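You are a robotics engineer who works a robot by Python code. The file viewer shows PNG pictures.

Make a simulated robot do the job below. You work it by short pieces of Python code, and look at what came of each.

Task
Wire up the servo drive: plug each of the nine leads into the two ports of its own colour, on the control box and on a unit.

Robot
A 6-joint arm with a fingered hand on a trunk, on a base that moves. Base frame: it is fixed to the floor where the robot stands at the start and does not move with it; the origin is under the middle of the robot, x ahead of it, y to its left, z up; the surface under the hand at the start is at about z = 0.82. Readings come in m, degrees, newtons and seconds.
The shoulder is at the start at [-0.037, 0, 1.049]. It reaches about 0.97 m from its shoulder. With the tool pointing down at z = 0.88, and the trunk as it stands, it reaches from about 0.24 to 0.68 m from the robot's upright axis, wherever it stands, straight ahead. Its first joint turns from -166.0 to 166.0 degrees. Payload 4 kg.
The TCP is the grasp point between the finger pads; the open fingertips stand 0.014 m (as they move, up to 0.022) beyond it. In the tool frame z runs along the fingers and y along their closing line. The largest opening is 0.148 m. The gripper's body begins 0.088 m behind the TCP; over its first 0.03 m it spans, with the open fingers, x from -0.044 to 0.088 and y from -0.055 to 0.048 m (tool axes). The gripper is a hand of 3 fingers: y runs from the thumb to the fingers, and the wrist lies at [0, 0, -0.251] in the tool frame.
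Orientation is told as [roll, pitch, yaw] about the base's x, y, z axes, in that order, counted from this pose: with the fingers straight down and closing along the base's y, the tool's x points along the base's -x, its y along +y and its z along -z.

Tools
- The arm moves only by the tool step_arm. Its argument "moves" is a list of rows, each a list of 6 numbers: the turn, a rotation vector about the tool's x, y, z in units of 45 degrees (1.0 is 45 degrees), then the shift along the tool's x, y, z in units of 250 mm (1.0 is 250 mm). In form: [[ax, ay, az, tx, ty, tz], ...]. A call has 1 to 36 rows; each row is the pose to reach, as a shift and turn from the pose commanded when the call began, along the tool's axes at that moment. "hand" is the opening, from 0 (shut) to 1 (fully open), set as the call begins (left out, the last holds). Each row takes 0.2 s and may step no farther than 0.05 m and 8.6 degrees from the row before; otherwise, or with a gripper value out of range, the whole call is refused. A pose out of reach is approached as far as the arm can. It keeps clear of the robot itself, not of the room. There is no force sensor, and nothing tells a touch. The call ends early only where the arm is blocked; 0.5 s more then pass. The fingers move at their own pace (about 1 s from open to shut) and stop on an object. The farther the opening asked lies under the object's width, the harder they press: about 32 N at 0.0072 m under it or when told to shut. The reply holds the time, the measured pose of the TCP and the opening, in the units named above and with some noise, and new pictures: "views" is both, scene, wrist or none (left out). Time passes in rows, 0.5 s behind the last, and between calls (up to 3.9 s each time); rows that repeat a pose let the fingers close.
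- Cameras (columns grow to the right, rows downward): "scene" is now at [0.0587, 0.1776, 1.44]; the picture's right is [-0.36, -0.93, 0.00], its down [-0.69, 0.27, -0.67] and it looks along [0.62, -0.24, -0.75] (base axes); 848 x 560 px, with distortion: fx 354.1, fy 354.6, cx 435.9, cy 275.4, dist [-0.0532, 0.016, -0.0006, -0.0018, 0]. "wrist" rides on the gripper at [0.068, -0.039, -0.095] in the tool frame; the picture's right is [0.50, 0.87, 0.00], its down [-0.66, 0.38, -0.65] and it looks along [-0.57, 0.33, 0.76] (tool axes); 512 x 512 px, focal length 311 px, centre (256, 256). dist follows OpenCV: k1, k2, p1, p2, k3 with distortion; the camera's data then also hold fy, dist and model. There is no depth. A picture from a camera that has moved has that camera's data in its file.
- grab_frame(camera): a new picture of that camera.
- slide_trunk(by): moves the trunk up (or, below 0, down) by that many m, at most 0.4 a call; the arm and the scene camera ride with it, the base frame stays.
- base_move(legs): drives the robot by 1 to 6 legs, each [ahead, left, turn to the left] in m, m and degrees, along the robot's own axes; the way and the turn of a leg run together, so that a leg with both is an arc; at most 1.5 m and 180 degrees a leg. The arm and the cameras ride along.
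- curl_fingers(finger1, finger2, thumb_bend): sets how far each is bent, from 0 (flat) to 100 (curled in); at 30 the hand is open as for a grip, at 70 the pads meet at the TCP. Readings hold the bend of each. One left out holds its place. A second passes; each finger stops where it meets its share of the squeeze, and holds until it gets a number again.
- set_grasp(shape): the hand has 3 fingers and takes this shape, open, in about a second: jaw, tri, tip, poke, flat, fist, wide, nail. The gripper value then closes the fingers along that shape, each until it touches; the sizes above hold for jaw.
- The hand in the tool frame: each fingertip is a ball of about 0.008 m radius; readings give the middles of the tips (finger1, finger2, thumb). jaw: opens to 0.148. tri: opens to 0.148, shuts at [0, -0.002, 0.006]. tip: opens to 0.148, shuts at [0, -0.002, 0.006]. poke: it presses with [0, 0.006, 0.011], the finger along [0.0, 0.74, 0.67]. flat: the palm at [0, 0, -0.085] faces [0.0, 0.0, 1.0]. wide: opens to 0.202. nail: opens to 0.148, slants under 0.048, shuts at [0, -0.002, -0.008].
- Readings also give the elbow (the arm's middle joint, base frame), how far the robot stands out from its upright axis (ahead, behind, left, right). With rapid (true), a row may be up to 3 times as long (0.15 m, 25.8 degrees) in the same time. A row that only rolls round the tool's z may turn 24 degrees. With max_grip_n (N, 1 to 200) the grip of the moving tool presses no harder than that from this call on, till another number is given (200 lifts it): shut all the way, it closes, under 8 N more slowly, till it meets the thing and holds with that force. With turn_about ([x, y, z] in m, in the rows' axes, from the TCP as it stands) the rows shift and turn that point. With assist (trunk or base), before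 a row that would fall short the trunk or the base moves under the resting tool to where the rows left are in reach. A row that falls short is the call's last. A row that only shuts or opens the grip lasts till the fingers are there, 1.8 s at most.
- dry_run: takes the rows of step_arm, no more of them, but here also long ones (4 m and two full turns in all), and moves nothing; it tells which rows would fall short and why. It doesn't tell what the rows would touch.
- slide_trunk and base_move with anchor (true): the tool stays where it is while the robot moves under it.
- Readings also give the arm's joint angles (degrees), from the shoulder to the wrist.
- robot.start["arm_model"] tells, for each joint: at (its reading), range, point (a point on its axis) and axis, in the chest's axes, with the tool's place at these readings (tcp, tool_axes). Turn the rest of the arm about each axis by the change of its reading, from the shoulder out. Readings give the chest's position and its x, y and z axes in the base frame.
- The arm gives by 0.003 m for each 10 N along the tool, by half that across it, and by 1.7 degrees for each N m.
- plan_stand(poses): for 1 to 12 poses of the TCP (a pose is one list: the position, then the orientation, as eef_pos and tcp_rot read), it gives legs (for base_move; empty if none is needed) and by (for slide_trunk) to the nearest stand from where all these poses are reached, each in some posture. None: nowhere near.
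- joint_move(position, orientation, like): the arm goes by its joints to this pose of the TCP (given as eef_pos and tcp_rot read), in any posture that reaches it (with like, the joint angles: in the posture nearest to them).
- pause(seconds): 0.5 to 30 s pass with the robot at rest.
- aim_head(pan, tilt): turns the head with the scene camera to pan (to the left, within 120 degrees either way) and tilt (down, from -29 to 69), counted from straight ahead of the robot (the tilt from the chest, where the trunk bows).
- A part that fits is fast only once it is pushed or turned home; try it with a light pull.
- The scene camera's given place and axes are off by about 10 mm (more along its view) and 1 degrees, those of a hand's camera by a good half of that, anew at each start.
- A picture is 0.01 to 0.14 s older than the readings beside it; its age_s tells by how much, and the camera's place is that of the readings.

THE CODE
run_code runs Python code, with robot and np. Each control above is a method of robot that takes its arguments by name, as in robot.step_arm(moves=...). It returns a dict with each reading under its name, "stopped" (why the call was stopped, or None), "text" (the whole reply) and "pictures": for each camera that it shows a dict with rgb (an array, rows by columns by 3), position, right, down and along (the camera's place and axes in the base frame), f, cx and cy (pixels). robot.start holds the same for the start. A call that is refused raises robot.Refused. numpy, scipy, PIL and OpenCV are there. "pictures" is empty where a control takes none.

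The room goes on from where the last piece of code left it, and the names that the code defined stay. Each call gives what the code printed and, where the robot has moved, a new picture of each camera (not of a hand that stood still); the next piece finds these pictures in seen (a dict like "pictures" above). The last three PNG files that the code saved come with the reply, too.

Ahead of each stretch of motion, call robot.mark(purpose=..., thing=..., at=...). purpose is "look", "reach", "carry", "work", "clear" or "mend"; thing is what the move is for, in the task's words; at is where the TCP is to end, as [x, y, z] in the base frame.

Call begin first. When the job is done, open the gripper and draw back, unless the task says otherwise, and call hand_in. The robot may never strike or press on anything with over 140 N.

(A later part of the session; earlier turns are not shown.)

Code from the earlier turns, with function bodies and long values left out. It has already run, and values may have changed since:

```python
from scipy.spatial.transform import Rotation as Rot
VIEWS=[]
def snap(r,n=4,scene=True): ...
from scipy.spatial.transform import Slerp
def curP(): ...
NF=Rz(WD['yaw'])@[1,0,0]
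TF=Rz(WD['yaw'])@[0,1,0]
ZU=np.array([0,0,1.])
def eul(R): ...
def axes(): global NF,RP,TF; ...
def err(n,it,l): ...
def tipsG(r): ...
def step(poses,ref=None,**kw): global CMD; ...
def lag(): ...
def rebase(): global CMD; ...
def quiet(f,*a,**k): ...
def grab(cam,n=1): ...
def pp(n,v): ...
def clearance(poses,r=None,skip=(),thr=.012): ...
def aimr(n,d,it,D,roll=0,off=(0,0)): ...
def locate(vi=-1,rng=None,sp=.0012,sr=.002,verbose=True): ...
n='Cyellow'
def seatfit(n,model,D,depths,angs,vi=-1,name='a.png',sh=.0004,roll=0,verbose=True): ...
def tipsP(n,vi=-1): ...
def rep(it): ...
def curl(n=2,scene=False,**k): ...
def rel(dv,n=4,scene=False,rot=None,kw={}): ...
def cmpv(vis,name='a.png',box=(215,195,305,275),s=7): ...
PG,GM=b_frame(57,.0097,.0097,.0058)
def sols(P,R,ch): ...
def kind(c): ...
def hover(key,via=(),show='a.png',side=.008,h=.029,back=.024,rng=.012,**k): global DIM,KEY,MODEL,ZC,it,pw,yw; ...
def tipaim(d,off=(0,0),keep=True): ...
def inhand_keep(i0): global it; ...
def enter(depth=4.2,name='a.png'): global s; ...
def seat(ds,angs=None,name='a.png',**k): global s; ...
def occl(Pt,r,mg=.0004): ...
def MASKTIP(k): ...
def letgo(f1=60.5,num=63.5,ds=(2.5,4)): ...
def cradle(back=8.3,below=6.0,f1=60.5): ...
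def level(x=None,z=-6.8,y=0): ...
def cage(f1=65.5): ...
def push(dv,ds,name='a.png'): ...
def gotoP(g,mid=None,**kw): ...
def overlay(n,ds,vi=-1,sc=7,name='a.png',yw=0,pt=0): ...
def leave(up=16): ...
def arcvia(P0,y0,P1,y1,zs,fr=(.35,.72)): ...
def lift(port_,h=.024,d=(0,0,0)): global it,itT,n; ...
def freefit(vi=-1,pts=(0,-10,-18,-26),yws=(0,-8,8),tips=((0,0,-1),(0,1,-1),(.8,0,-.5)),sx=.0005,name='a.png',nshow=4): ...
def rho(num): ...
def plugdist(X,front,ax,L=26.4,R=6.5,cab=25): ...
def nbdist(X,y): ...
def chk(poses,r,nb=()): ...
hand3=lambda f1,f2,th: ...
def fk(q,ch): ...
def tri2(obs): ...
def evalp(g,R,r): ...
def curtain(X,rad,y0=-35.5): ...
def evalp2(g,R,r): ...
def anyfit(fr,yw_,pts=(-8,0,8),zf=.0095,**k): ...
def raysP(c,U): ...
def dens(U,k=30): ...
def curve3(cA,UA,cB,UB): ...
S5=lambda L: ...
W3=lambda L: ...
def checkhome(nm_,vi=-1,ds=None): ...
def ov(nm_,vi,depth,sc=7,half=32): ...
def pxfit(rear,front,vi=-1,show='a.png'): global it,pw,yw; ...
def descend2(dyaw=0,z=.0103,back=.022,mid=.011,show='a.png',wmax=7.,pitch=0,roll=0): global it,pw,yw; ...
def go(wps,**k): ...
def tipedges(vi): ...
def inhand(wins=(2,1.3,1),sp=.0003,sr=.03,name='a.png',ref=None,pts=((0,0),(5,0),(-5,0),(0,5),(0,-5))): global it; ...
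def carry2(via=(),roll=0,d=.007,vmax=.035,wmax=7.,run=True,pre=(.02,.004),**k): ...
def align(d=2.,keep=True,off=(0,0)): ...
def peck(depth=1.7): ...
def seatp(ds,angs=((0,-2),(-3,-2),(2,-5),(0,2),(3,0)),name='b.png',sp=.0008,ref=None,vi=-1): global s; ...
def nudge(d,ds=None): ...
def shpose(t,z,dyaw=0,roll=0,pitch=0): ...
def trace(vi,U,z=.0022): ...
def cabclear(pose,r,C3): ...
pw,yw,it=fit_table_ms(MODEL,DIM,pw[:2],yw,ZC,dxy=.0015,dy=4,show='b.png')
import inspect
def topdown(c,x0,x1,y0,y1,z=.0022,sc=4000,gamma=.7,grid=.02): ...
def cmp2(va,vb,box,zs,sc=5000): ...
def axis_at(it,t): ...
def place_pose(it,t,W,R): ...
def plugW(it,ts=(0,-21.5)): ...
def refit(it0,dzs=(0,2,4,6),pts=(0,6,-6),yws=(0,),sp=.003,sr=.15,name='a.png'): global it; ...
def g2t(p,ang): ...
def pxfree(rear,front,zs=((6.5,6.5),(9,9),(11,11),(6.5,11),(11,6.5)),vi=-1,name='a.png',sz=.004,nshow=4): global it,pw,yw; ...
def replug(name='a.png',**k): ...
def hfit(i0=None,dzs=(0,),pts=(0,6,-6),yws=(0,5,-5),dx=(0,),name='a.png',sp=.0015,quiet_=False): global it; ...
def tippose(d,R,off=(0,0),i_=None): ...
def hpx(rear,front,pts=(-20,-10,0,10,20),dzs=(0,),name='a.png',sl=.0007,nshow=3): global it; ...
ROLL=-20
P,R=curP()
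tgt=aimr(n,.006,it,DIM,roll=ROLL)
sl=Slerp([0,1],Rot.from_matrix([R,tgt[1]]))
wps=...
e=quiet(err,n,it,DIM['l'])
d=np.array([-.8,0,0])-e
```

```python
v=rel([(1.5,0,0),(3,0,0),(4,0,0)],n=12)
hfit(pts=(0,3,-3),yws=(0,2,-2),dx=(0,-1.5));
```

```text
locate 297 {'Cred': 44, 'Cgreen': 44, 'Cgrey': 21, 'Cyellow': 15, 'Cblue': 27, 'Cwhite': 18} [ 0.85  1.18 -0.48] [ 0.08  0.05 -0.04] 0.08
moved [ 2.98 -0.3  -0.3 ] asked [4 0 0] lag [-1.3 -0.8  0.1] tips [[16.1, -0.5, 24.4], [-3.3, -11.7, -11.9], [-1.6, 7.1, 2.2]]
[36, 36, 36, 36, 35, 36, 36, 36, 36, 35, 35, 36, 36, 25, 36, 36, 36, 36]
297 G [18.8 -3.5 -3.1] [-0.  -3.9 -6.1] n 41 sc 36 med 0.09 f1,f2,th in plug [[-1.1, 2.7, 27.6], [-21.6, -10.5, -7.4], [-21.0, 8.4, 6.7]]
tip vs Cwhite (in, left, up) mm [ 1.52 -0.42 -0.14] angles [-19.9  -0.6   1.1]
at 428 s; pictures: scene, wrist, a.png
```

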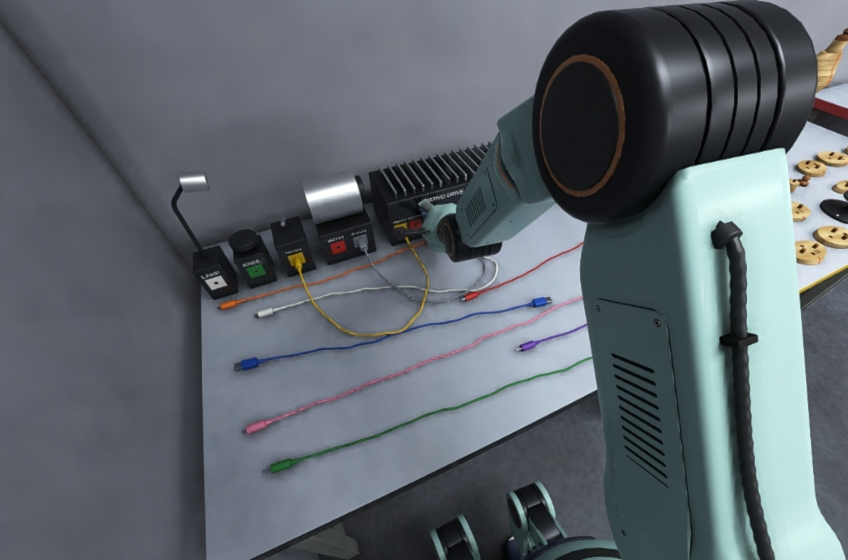

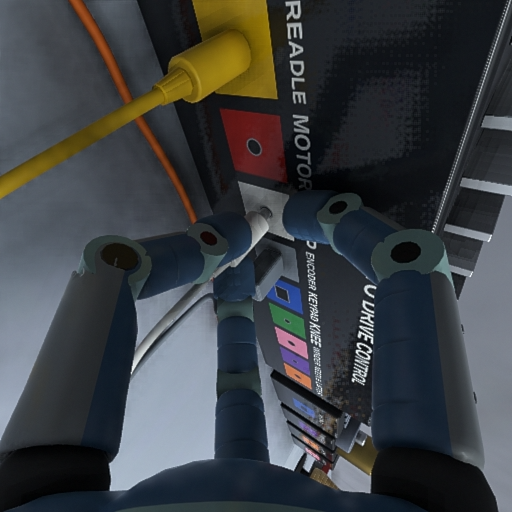

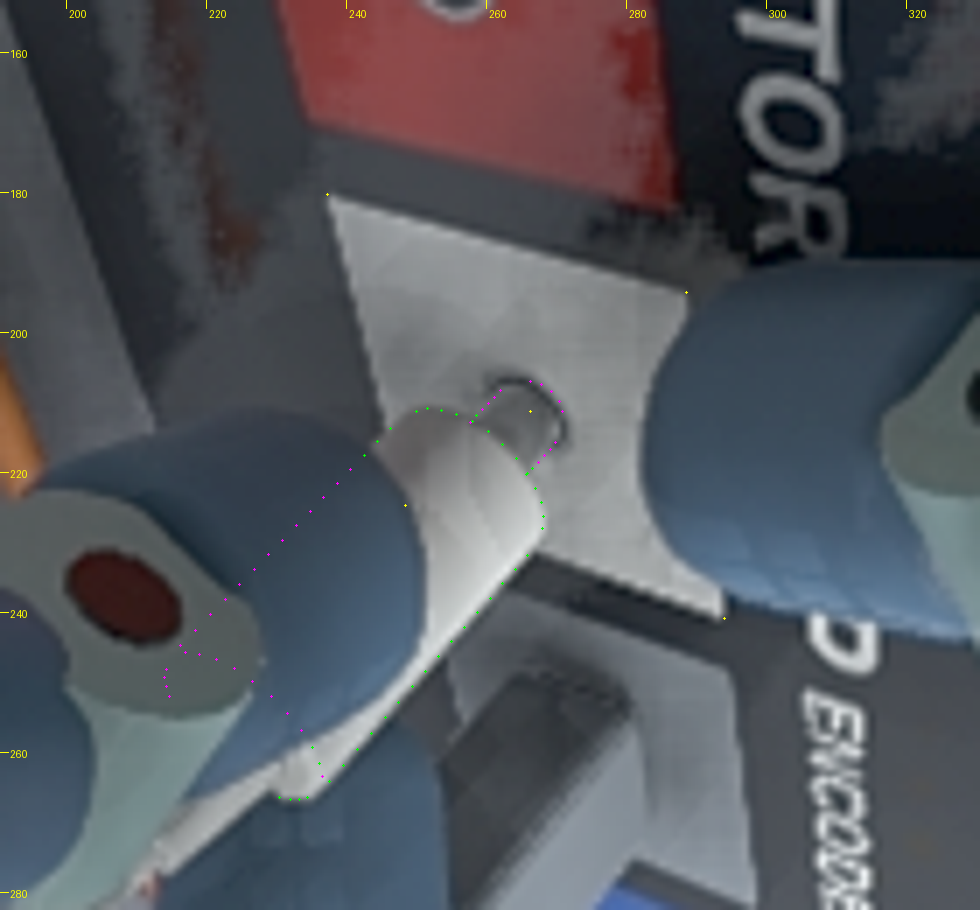

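```python
print(tipsP(n).tolist())
v=rel([(1.5,.4,0),(3,.5,0)],n=12)
hfit(pts=(0,3,-3),yws=(0,2,-2),dx=(0,-1.5));print(tipsP(n).tolist())
```

```text
[[-8.7, 11.3, 24.8], [-28.5, -13.3, -3.8], [-28.3, 9.2, 3.0]]
locate 298 {'Cred': 44, 'Cgreen': 44, 'Cgrey': 21, 'Cyellow': 16, 'Cblue': 27, 'Cwhite': 20} [-0.04  0.15  1.01] [ 0.07  0.06 -0.06] 0.09
moved [ 2.86 -0.1   0.62] asked [3.  0.5 0. ] lag [-1.4 -1.4  0.7] tips [[15.3, -1.3, 24.3], [-3.9, -9.5, -12.1], [-1.1, 10.1, -1.0]]
[12, 13, 15, 13, 13, 15, 15, 17, 16, 17, 13, 17, 12, 18, 17, 16, 11, 17]
298 G [16.2 -2.1 -4.3] [-0.1  1.  -2.5] n 26 sc 18 med 0.21 f1,f2,th in plug [[-1.4, 0.8, 28.6], [-19.6, -8.2, -8.1], [-17.9, 11.5, 3.1]]
tip vs Cwhite (in, left, up) mm [ 1.6   0.28 -1.75] angles [-19.8   5.1   2.8]
[[-6.6, 10.3, 25.7], [-26.5, -11.6, -4.1], [-25.5, 10.8, -0.4]]
at 429 s; pictures: scene, wrist, a.png
```

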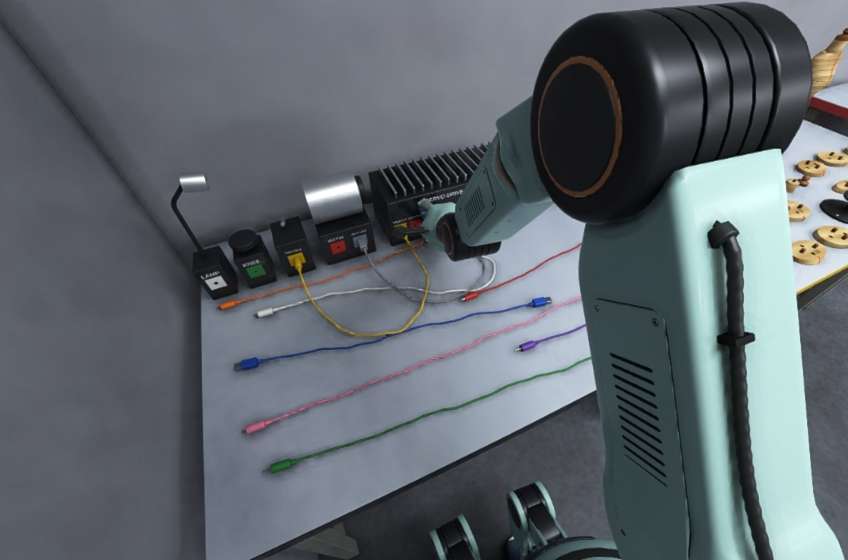

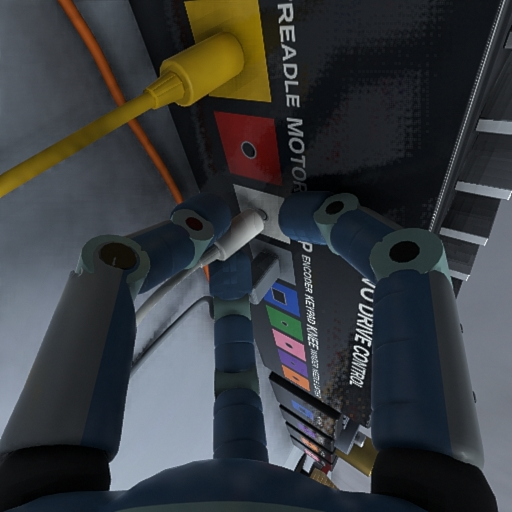

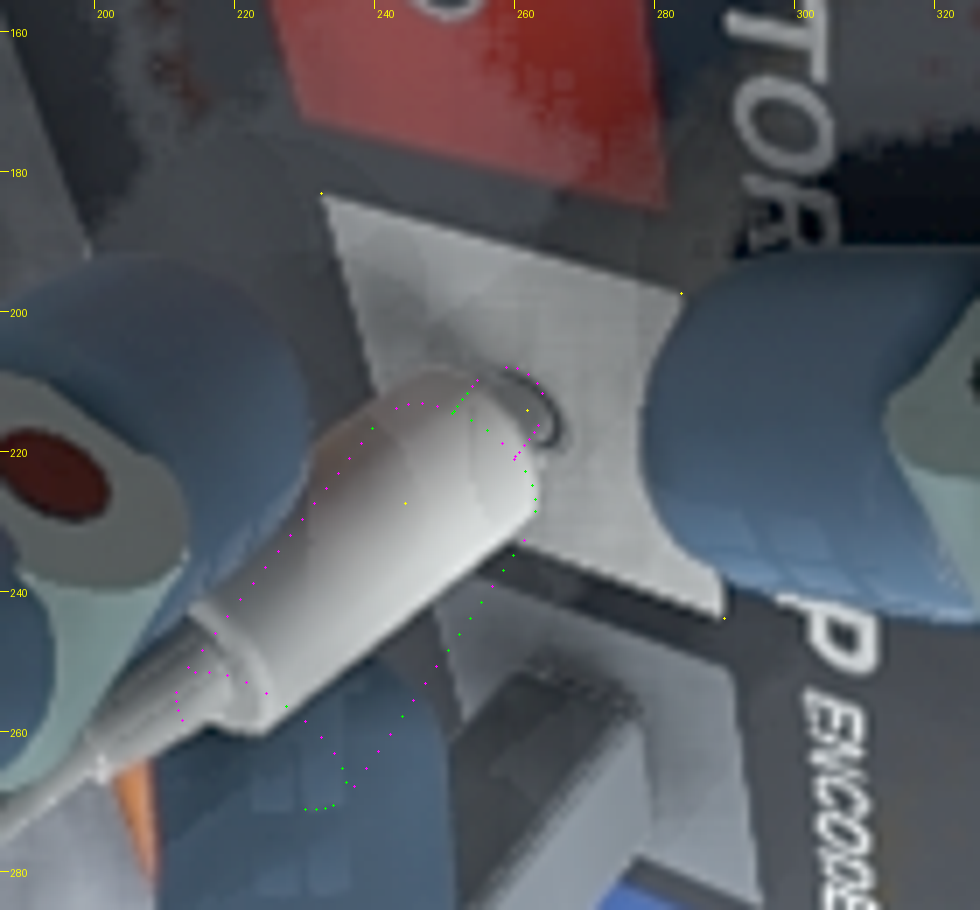

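```python
r=robot.grab_frame(camera='wrist');print({k:v for k,v in r.items() if k not in('pictures','text')})
s=freefit(pts=(-8,0,8),yws=(-20,-14,-8),tips=((2,0,0),(3.5,0,0)),sx=.002)
```

```text
{'stopped': None, 'taken': ''}
sc 35 med 0.09 tip [ 2.7 -0.3  0. ] ang [-0.3 -4.8 -7.3] rear [-32.    4.1  -2.9]
sc 35 med 0.08 tip [ 2.8 -0.3  0. ] ang [-0.  -4.8 -7.2] rear [-31.9   4.1  -2.9]
sc 32 med 0.13 tip [3.3 0.3 0.7] ang [-0.8 -9.1 -2.7] rear [-31.3   1.9  -4.9]
sc 32 med 0.09 tip [3.5 0.2 0.6] ang [-0.9 -9.4 -2.3] rear [-31.1   1.6  -5.1]
298 G [17.5 -1.5 -3.7] [ 19.9  -4.9 -15.3] n 38 sc 35 med 0.09 f1,f2,th in plug [[0.2, 9.2, 26.5], [-19.1, -14.9, -1.9], [-20.7, 7.5, 2.0]]
tips [[-6.6, 10.3, 25.7], [-26.5, -11.6, -4.1], [-25.5, 10.8, -0.4]]
at 429 s; pictures: a.png
```

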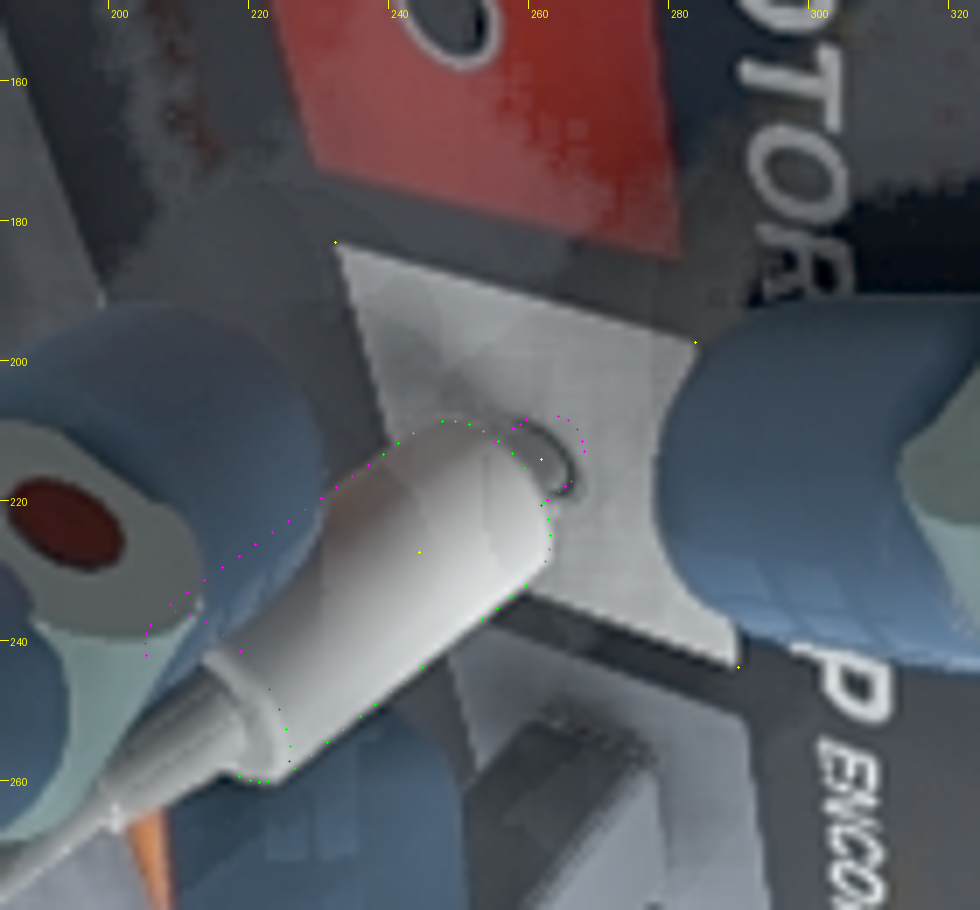

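```python
r=robot.pause(seconds=.5);v=snap(r,14,False);locate();print(r['bend'],tipsG(r).tolist(),lag())
s=seatfit(n,MODEL,DIM,[2.5,3.5],[(-7,-5),(-3,-9),(-10,-2)],sh=.0003);rep(s)
cmpv([297,298,299],box=(170,160,320,300),s=4)
```

```text
(still moving for 1 frames)
locate 299 {'Cred': 44, 'Cgreen': 44, 'Cgrey': 21, 'Cyellow': 16, 'Cblue': 27, 'Cwhite': 19} [0.53 1.1  0.1 ] [ 0.07 -0.02  0.02] 0.07
[62.0, 65.0, 67.0] [[15.6, 0.1, 23.3], [-3.8, -10.5, -8.2], [-0.6, 13.8, -2.2]] [-2.1 -0.1 -0.8]
score 20 med 0.19 depth 4.6 ang [  0.   -3.8 -10.3] rear [-29.9   5.4  -1.9] hole [-0.   0.1]
score 18 med 0.29 depth 1.2 ang [-0.   0.6 -9.7] rear [-33.4   5.9   0.1] hole [ 0.2 -0.2]
score 15 med 0.18 depth 2.3 ang [-0.1 -3.6 -6. ] rear [-32.6   3.6  -2.2] hole [ 0.1 -0.1]
tips [[-7.2, 12.6, 22.7], [-26.8, -9.8, -1.6], [-26.2, 15.3, -4.4]]
299 G [19.7 -3.9 -2.1] [ 20.2  -3.  -17.8] n 29 sc 20 med 0.19 f1,f2,th in plug [[-3.8, 11.2, 23.2], [-20.7, -14.4, -0.0], [-24.7, 10.4, -2.5]]
at 430 s; pictures: scene, wrist, a.png
```

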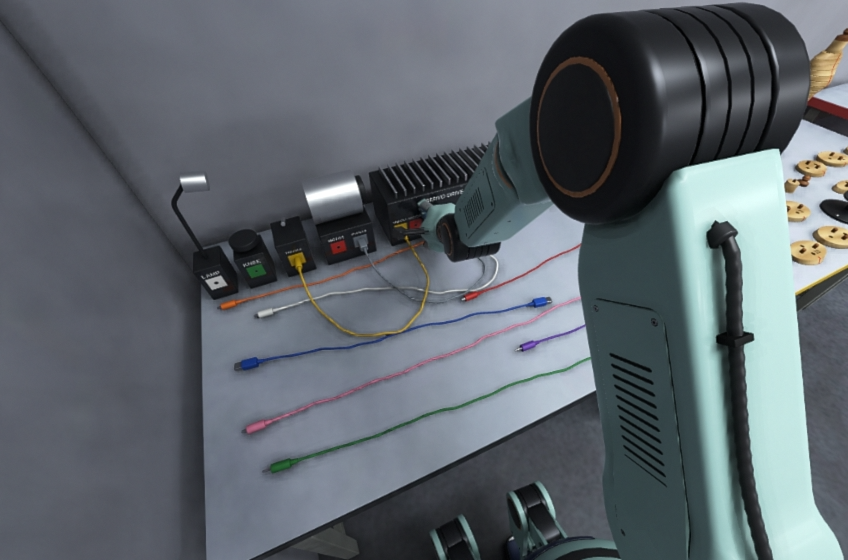

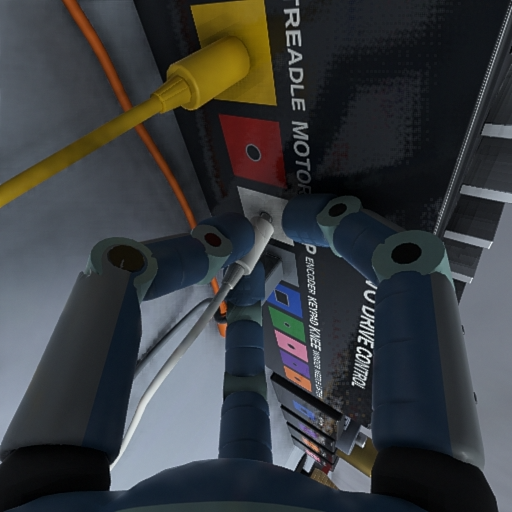

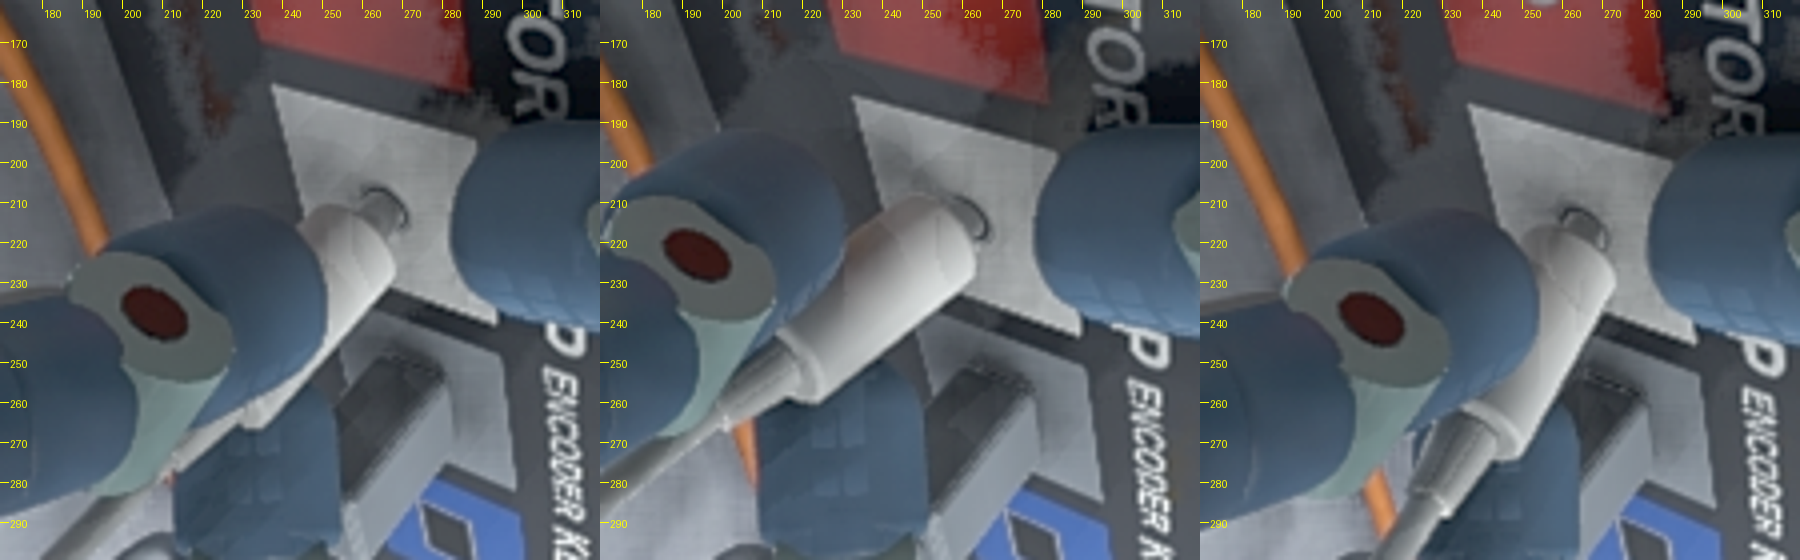

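```python
VIEWS[-1]['w']=grab('wrist',16);locate()
s=freefit(pts=(0,8,16),yws=(0,8,16),tips=((1,0,0),(2.5,0,0)),sx=.002)
```

```text
locate 299 {'Cred': 44, 'Cgreen': 44, 'Cgrey': 21, 'Cyellow': 16, 'Cblue': 27, 'Cwhite': 20} [0.53 1.1  0.1 ] [ 0.07 -0.02  0.02] 0.07
sc 35 med 0.10 tip [4.  0.8 0.1] ang [ 0.5  4.3 12.8] rear [-30.1  -7.    2.8]
sc 34 med 0.23 tip [2.2 0.5 0.6] ang [0.6 8.5 4. ] rear [-32.4  -1.9   5.8]
sc 30 med 0.35 tip [2.6 0.1 0.9] ang [0.5 6.6 3.7] rear [-32.2  -2.2   4.9]
sc 28 med 0.30 tip [ 2.6 -0.9 -1.3] ang [ 0.2 14.3  0.6] rear [-31.4  -1.3   7.4]
299 G [19.  -5.9 -1.9] [19.2 -3.1  6.7] n 41 sc 35 med 0.1 f1,f2,th in plug [[-1.3, 14.3, 21.8], [-23.5, -3.5, -4.1], [-17.2, 20.8, -6.6]]
tips [[-7.2, 12.6, 22.7], [-26.8, -9.8, -1.6], [-26.2, 15.3, -4.4]]
at 430 s; pictures: a.png
```

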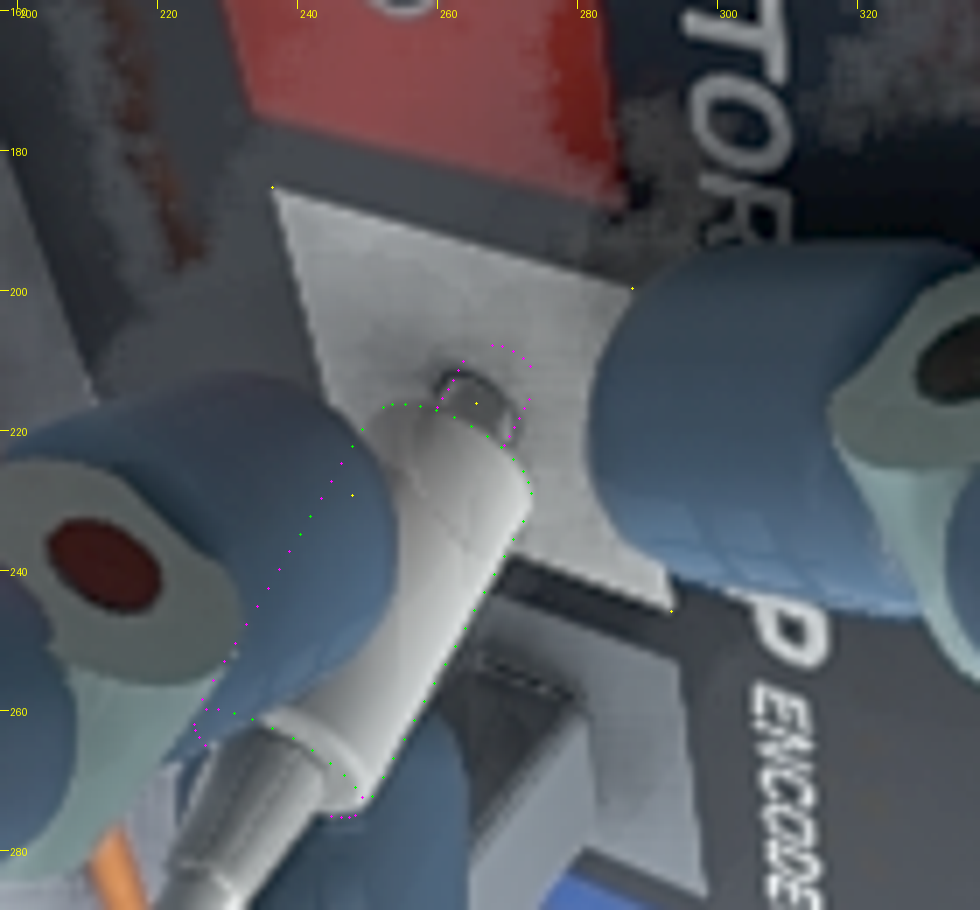

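```python
v=curl(finger1=65.5,n=14)
s=freefit(pts=(0,6,12),yws=(0,8,16),tips=((2,0,0),(3.5,0,0)),sx=.002)
cmpv([297,299,300],box=(170,160,320,300),s=4,name='b.png') if 'name' in inspect.signature(cmpv).parameters else None
```

```text
locate 300 {'Cred': 43, 'Cgreen': 30, 'Cgrey': 15, 'Cyellow': 16, 'Cblue': 24, 'Cwhite': 13} [0.27 0.35 0.16] [ 0.09 -0.03 -0.  ] 0.09
bend [67.0, 66.0, 68.0] tips [[10.4, 3.4, 13.9], [-2.1, -14.9, -2.0], [-0.2, 10.3, -0.4]] lag [ 0.7 -0.6 -1.6]
sc 29 med 0.16 tip [ 3.8 -0.1 -0.9] ang [ 0.4 12.2  1.7] rear [-30.5  -1.1   6.6]
sc 28 med 0.18 tip [ 3.5  0.4 -0.7] ang [ 0.4 12.4  2. ] rear [-30.7  -0.8   6.8]
sc 22 med 0.16 tip [-0.5  1.5  1.5] ang [-0.2  8.   6.3] rear [-35.   -2.3   6.4]
sc 18 med 0.32 tip [ 3.6 -0.4  1.3] ang [-0.6 10.6  4.8] rear [-30.8  -3.3   7.7]
300 G [15.9 -4.6 -0.6] [20.4  7.9 -1. ] n 34 sc 29 med 0.16 f1,f2,th in plug [[-7.6, 12.1, 10.0], [-17.5, -11.3, 0.1], [-16.3, 12.9, -7.0]]
tips [[-10.4, 11.5, 12.4], [-21.4, -12.2, 4.7], [-22.4, 12.1, -2.4]]
at 431 s; pictures: scene, wrist, a.png, b.png
```

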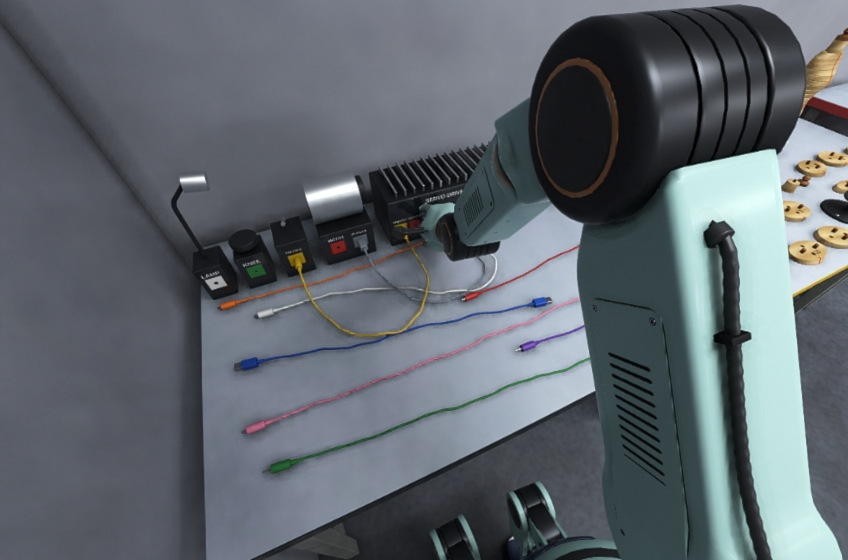

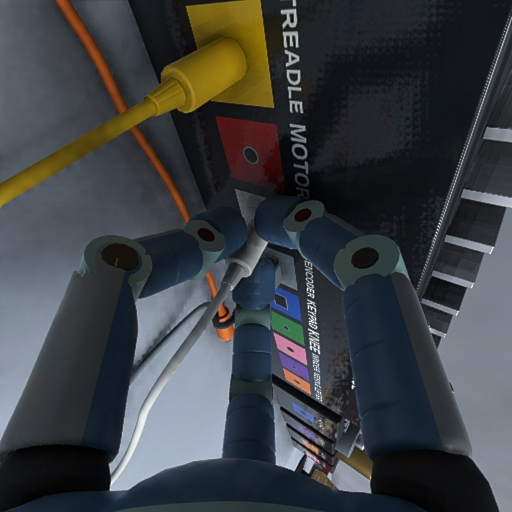

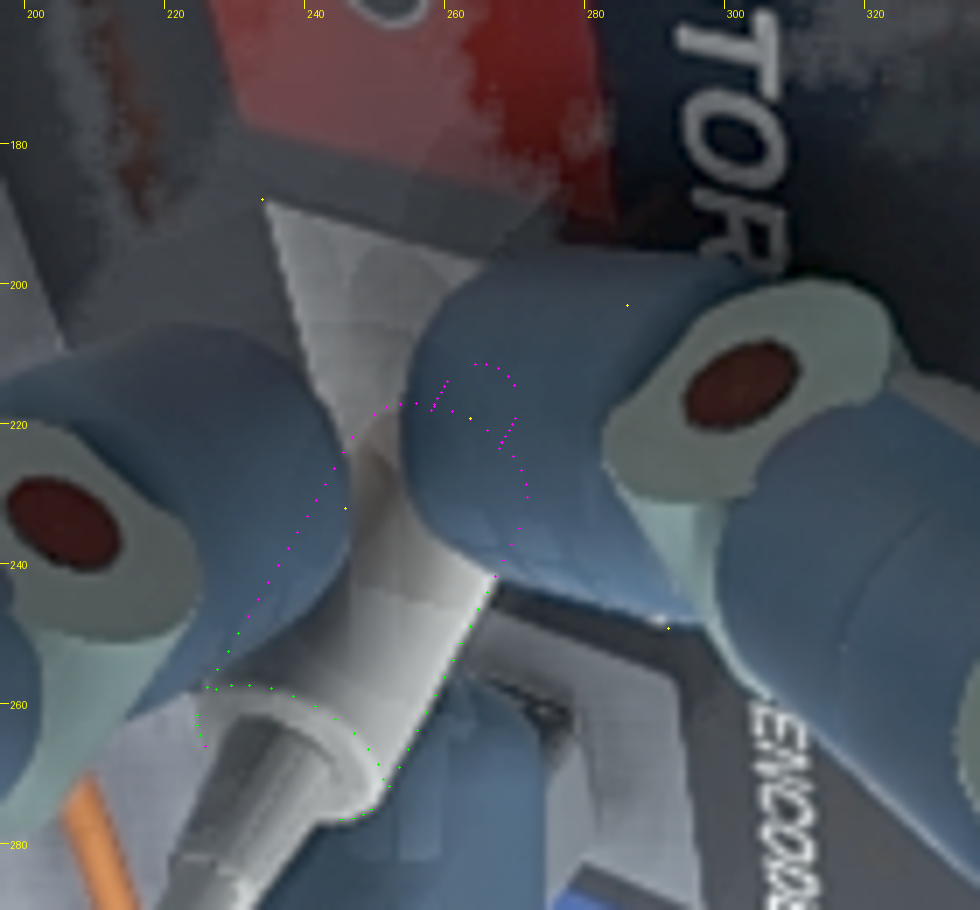

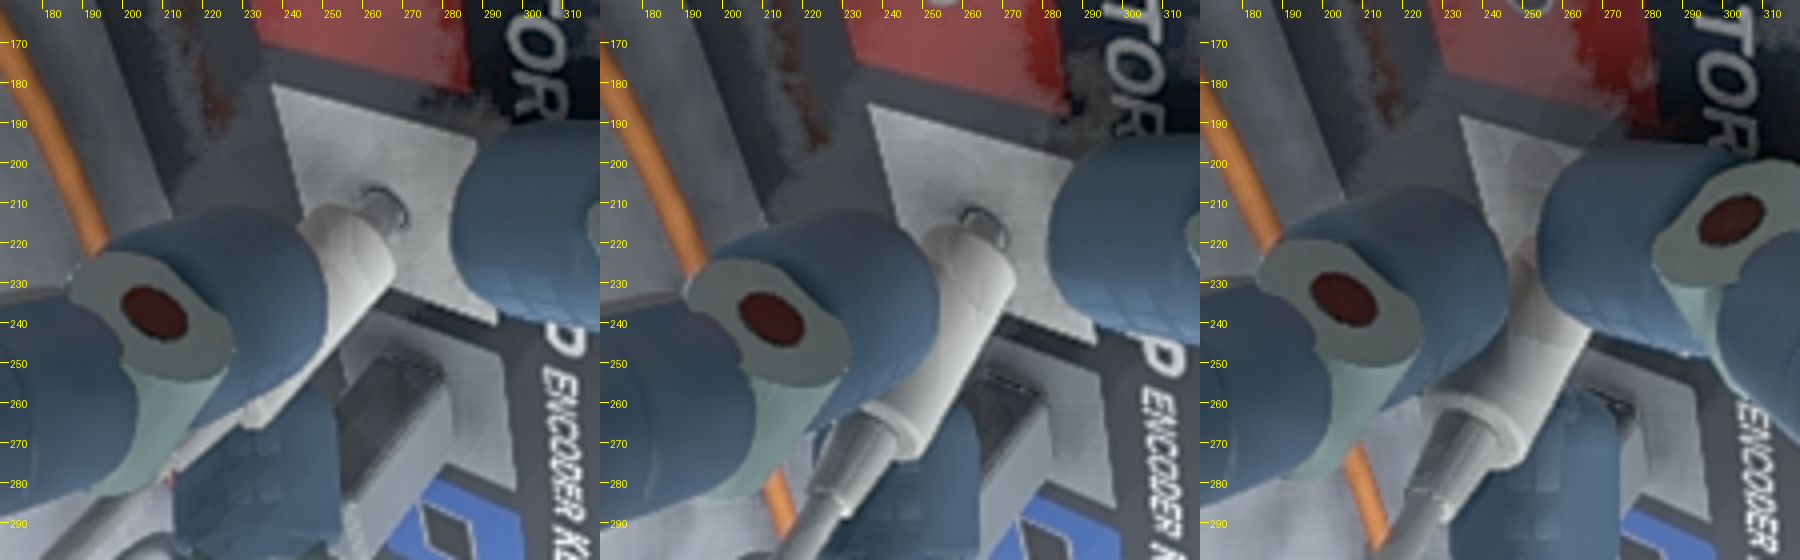

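```python
def swing(rot,adv=(0,0,0),rows=4,n_=12,about=(0,0,0),**kw):
    """turn the hand about the hole (rotation vector in port axes, degrees) and shift it; relative to the present command"""
    P,R=curP();C=pp(n,about);poses=[]
    for k in range(1,rows+1):
        f=np.sin(np.pi/2*k/rows)**1.5;Q=Rot.from_rotvec(RP@np.radians(rot)*f).as_matrix();poses.append((C+Q@(P-C)+RP@np.array(adv)/1000*f,Q@R))
    clearance(poses,thr=.003);r=step(poses,**kw);v=snap(r,n_,False);locate()
    print('bend',r['bend'],'lag',lag(),'tips',tipsP(n).tolist(),'hand',eul(RP.T@curP()[1]@GM.T));return v
v=swing((0,-10,0),max_grip_n=40)
s=seatfit(n,MODEL,DIM,[3,4.5],[(0,2),(4,0),(-4,5),(2,6)],sh=.0004);rep(s)
```

```text
clearance mm: {'unit': (2.9, 'f1tip', 0), 'Cgrey': (-1.9, 'f2dip', 3)}
locate 301 {'Cred': 44, 'Cgreen': 18, 'Cgrey': 8, 'Cyellow': 17, 'Cblue': 15, 'Cwhite': 15} [1.45 0.43 0.51] [ 0.1   0.01 -0.02] 0.12
bend [67.0, 70.0, 68.0] lag [ 0.  -0.7 -0.1] tips [[-12.9, 10.4, 12.3], [-24.0, -8.9, 11.2], [-23.6, 10.9, -4.2]] hand [-20.5  -4.4   5.3]
score 19 med 0.23 depth 1.7 ang [-0.2  8.7  0.7] rear [-32.9  -0.5   5.1] hole [-0.1  0. ]
score 19 med 0.25 depth 1.7 ang [-0.2  8.8  0.6] rear [-33.   -0.4   5.1] hole [-0.1  0. ]
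score 12 med 0.23 depth 1.6 ang [-0.1  2.6 -0.2] rear [-33.5  -0.2   1.9] hole [-0.3  0.4]
tips [[-12.9, 10.4, 12.3], [-24.0, -8.9, 11.2], [-23.6, 10.9, -4.2]]
301 G [14.5 -4.  -0.8] [20.6 13.9  0.2] n 26 sc 19 med 0.23 f1,f2,th in plug [[-7.5, 10.7, 10.2], [-18.6, -8.5, 7.4], [-15.6, 11.2, -7.8]]
at 433 s; pictures: scene, wrist, a.png
```

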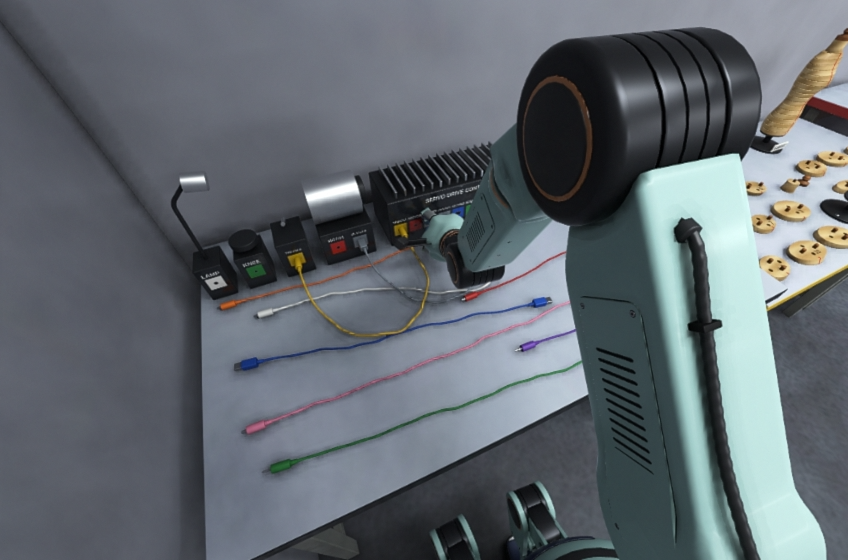

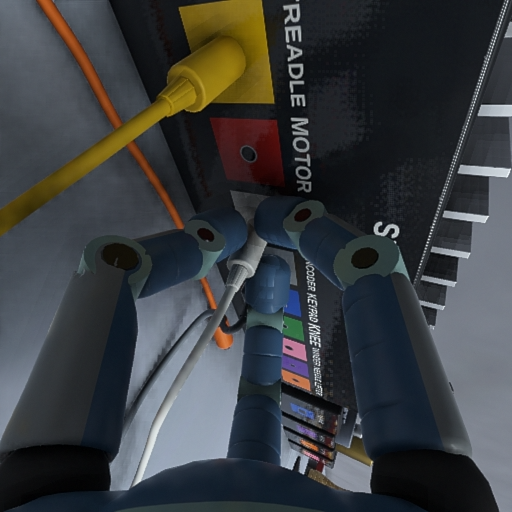

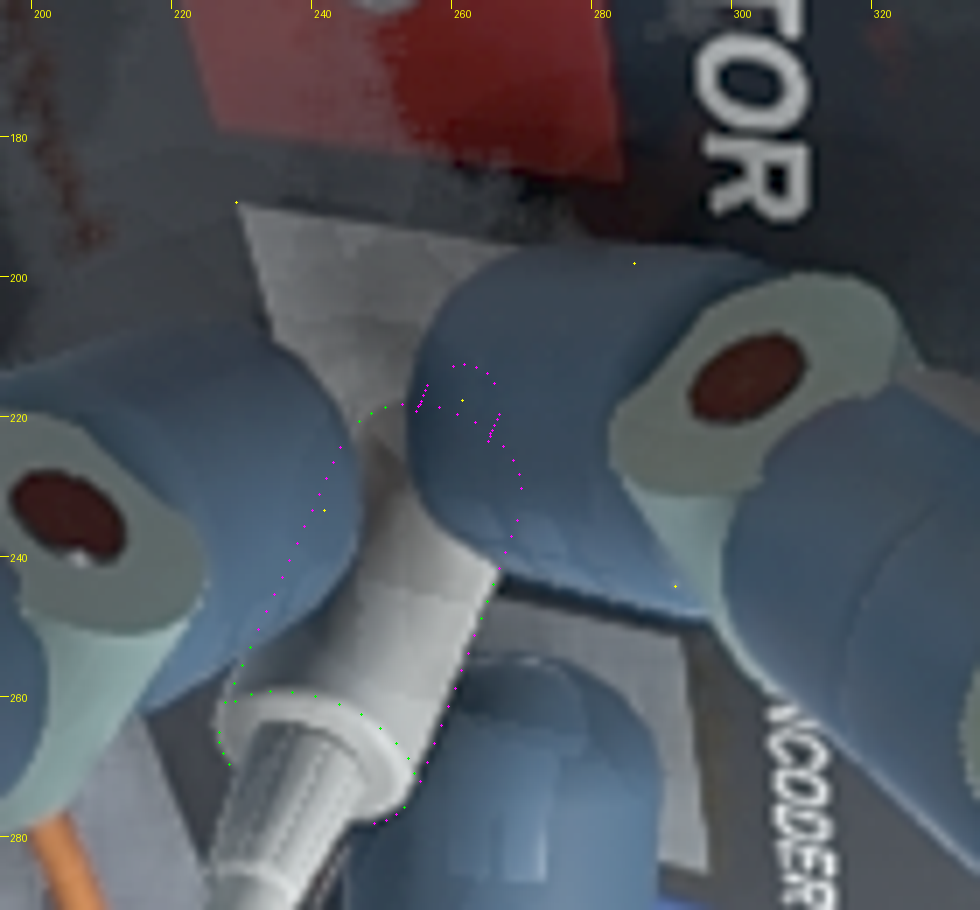

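```python
v=swing((0,-4,0),adv=(4.5,0.3,-3),about=(-24,0,3.5),rows=4)
s=seatfit(n,MODEL,DIM,[2,3.5,5],[(0,2),(4,0),(-4,5),(2,6)],sh=.0004);rep(s)
```

```text
clearance mm: {'unit': (1.1, 'f1tip', 3)}
locate 302 {'Cred': 42, 'Cgreen': 15, 'Cgrey': 11, 'Cyellow': 21, 'Cblue': 12, 'Cwhite': 9} [0.65 0.47 0.36] [ 0.06 -0.   -0.  ] 0.08
bend [67.0, 70.0, 68.0] lag [-1.2 -0.9  0.5] tips [[-10.4, 10.6, 10.7], [-20.5, -9.3, 10.1], [-18.7, 10.9, -5.5]] hand [-21.   -8.7   5.4]
score 26 med 0.15 depth 1.6 ang [0.  1.4 0.3] rear [-33.5  -0.3   1.1] hole [-0.2  0.3]
score 25 med 0.17 depth 1.7 ang [-0.   1.2  1. ] rear [-33.3  -0.7   0.9] hole [-0.1  0.2]
score 25 med 0.19 depth 1.7 ang [0.  1.2 0.9] rear [-33.4  -0.6   1. ] hole [-0.1  0.3]
tips [[-10.4, 10.6, 10.7], [-20.5, -9.3, 10.1], [-18.7, 10.9, -5.5]]
302 G [11.  -4.2  0.2] [20.5 11.2 -1.2] n 29 sc 26 med 0.15 f1,f2,th in plug [[-3.4, 10.8, 10.1], [-13.7, -8.9, 9.4], [-11.4, 11.2, -6.3]]
at 434 s; pictures: scene, wrist, a.png
```

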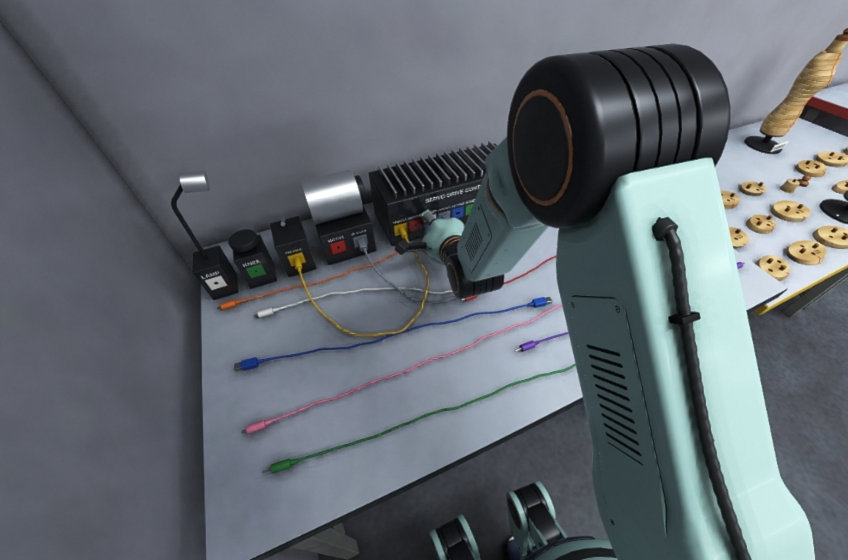

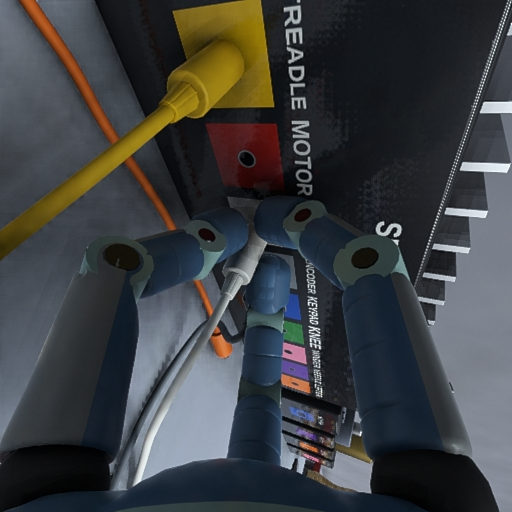

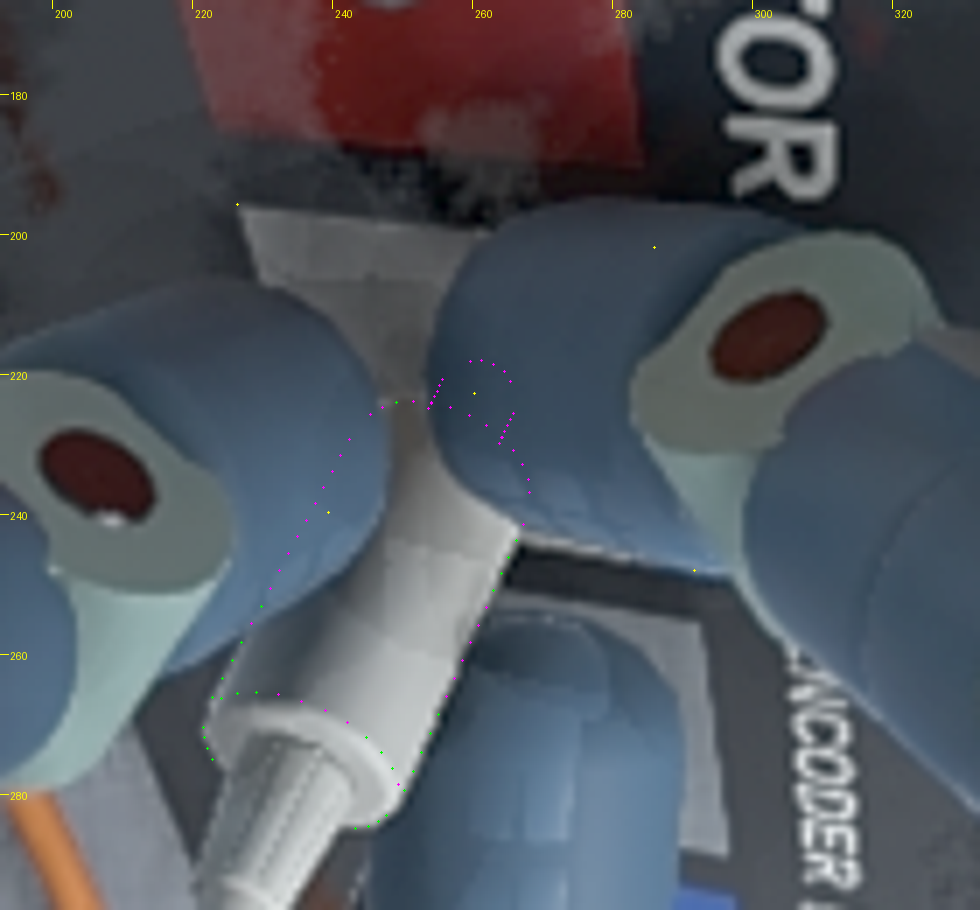

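```python
def wiggle(adv=(2.5,0,0),rad=1.1,cyc=2,per=6,rot=(0,0,0),about=(-20,0,0),n_=12,ph=90,**kw):
    P,R=curP();C=pp(n,about);poses=[];N=cyc*per
    for k in range(1,N+2):
        f=min(1,k/N);a=np.radians(ph)+2*np.pi*(k-1)/per;w=rad*(k<=N);Q=Rot.from_rotvec(RP@np.radians(rot)*f).as_matrix()
        poses.append((C+Q@(P-C)+RP@(np.array(adv)*f+[0,w*np.cos(a),w*np.sin(a)])/1000,Q@R))
    clearance(poses,thr=.003);r=step(poses,**kw);v=snap(r,n_,False);locate()
    print('bend',r['bend'],'lag',lag(),'tips',tipsP(n).tolist(),'hand',eul(RP.T@curP()[1]@GM.T));return v
v=wiggle(adv=(2.8,0,0),rad=1.2,rot=(0,-5,0),about=(-19.6,.8,2.3))
s=seatfit(n,MODEL,DIM,[1.6,3,4.5],[(0,2),(4,0),(-4,5)],sh=.0004);rep(s)
```

```text
clearance mm: {'unit': (0.3, 'f1tip', 11), 'Cgrey': (2.8, 'f2dip', 9)}
locate 303 {'Cred': 41, 'Cgreen': 14, 'Cgrey': 10, 'Cyellow': 23, 'Cblue': 11, 'Cwhite': 8} [1.47 0.73 0.52] [ 0.07 -0.03  0.04] 0.1
bend [67.0, 71.0, 68.0] lag [-1.3 -1.6  1.1] tips [[-8.4, 9.8, 12.1], [-19.4, -6.6, 10.6], [-16.0, 11.5, -7.3]] hand [-21.5 -13.7   5.2]
score 24 med 0.22 depth 1.5 ang [ 0.  -2.9  3.3] rear [-33.5  -1.9  -1.7] hole [ 0. -0.]
score 20 med 0.26 depth 3.5 ang [-0.2 -4.5  8. ] rear [-31.2  -4.3  -2.6] hole [ 0.  -0.2]
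score 18 med 0.21 depth 0.6 ang [-0.1  1.9 -3.7] rear [-34.4   2.3   0.8] hole [ 0.1 -0.3]
tips [[-8.4, 9.8, 12.1], [-19.4, -6.6, 10.6], [-16.0, 11.5, -7.3]]
303 G [ 7.7 -2.7 -1.2] [21.4 10.8  2.2] n 31 sc 24 med 0.22 f1,f2,th in plug [[0.0, 10.3, 12.5], [-12.0, -5.5, 11.6], [-8.5, 12.4, -6.5]]
at 437 s; pictures: scene, wrist, a.png
```

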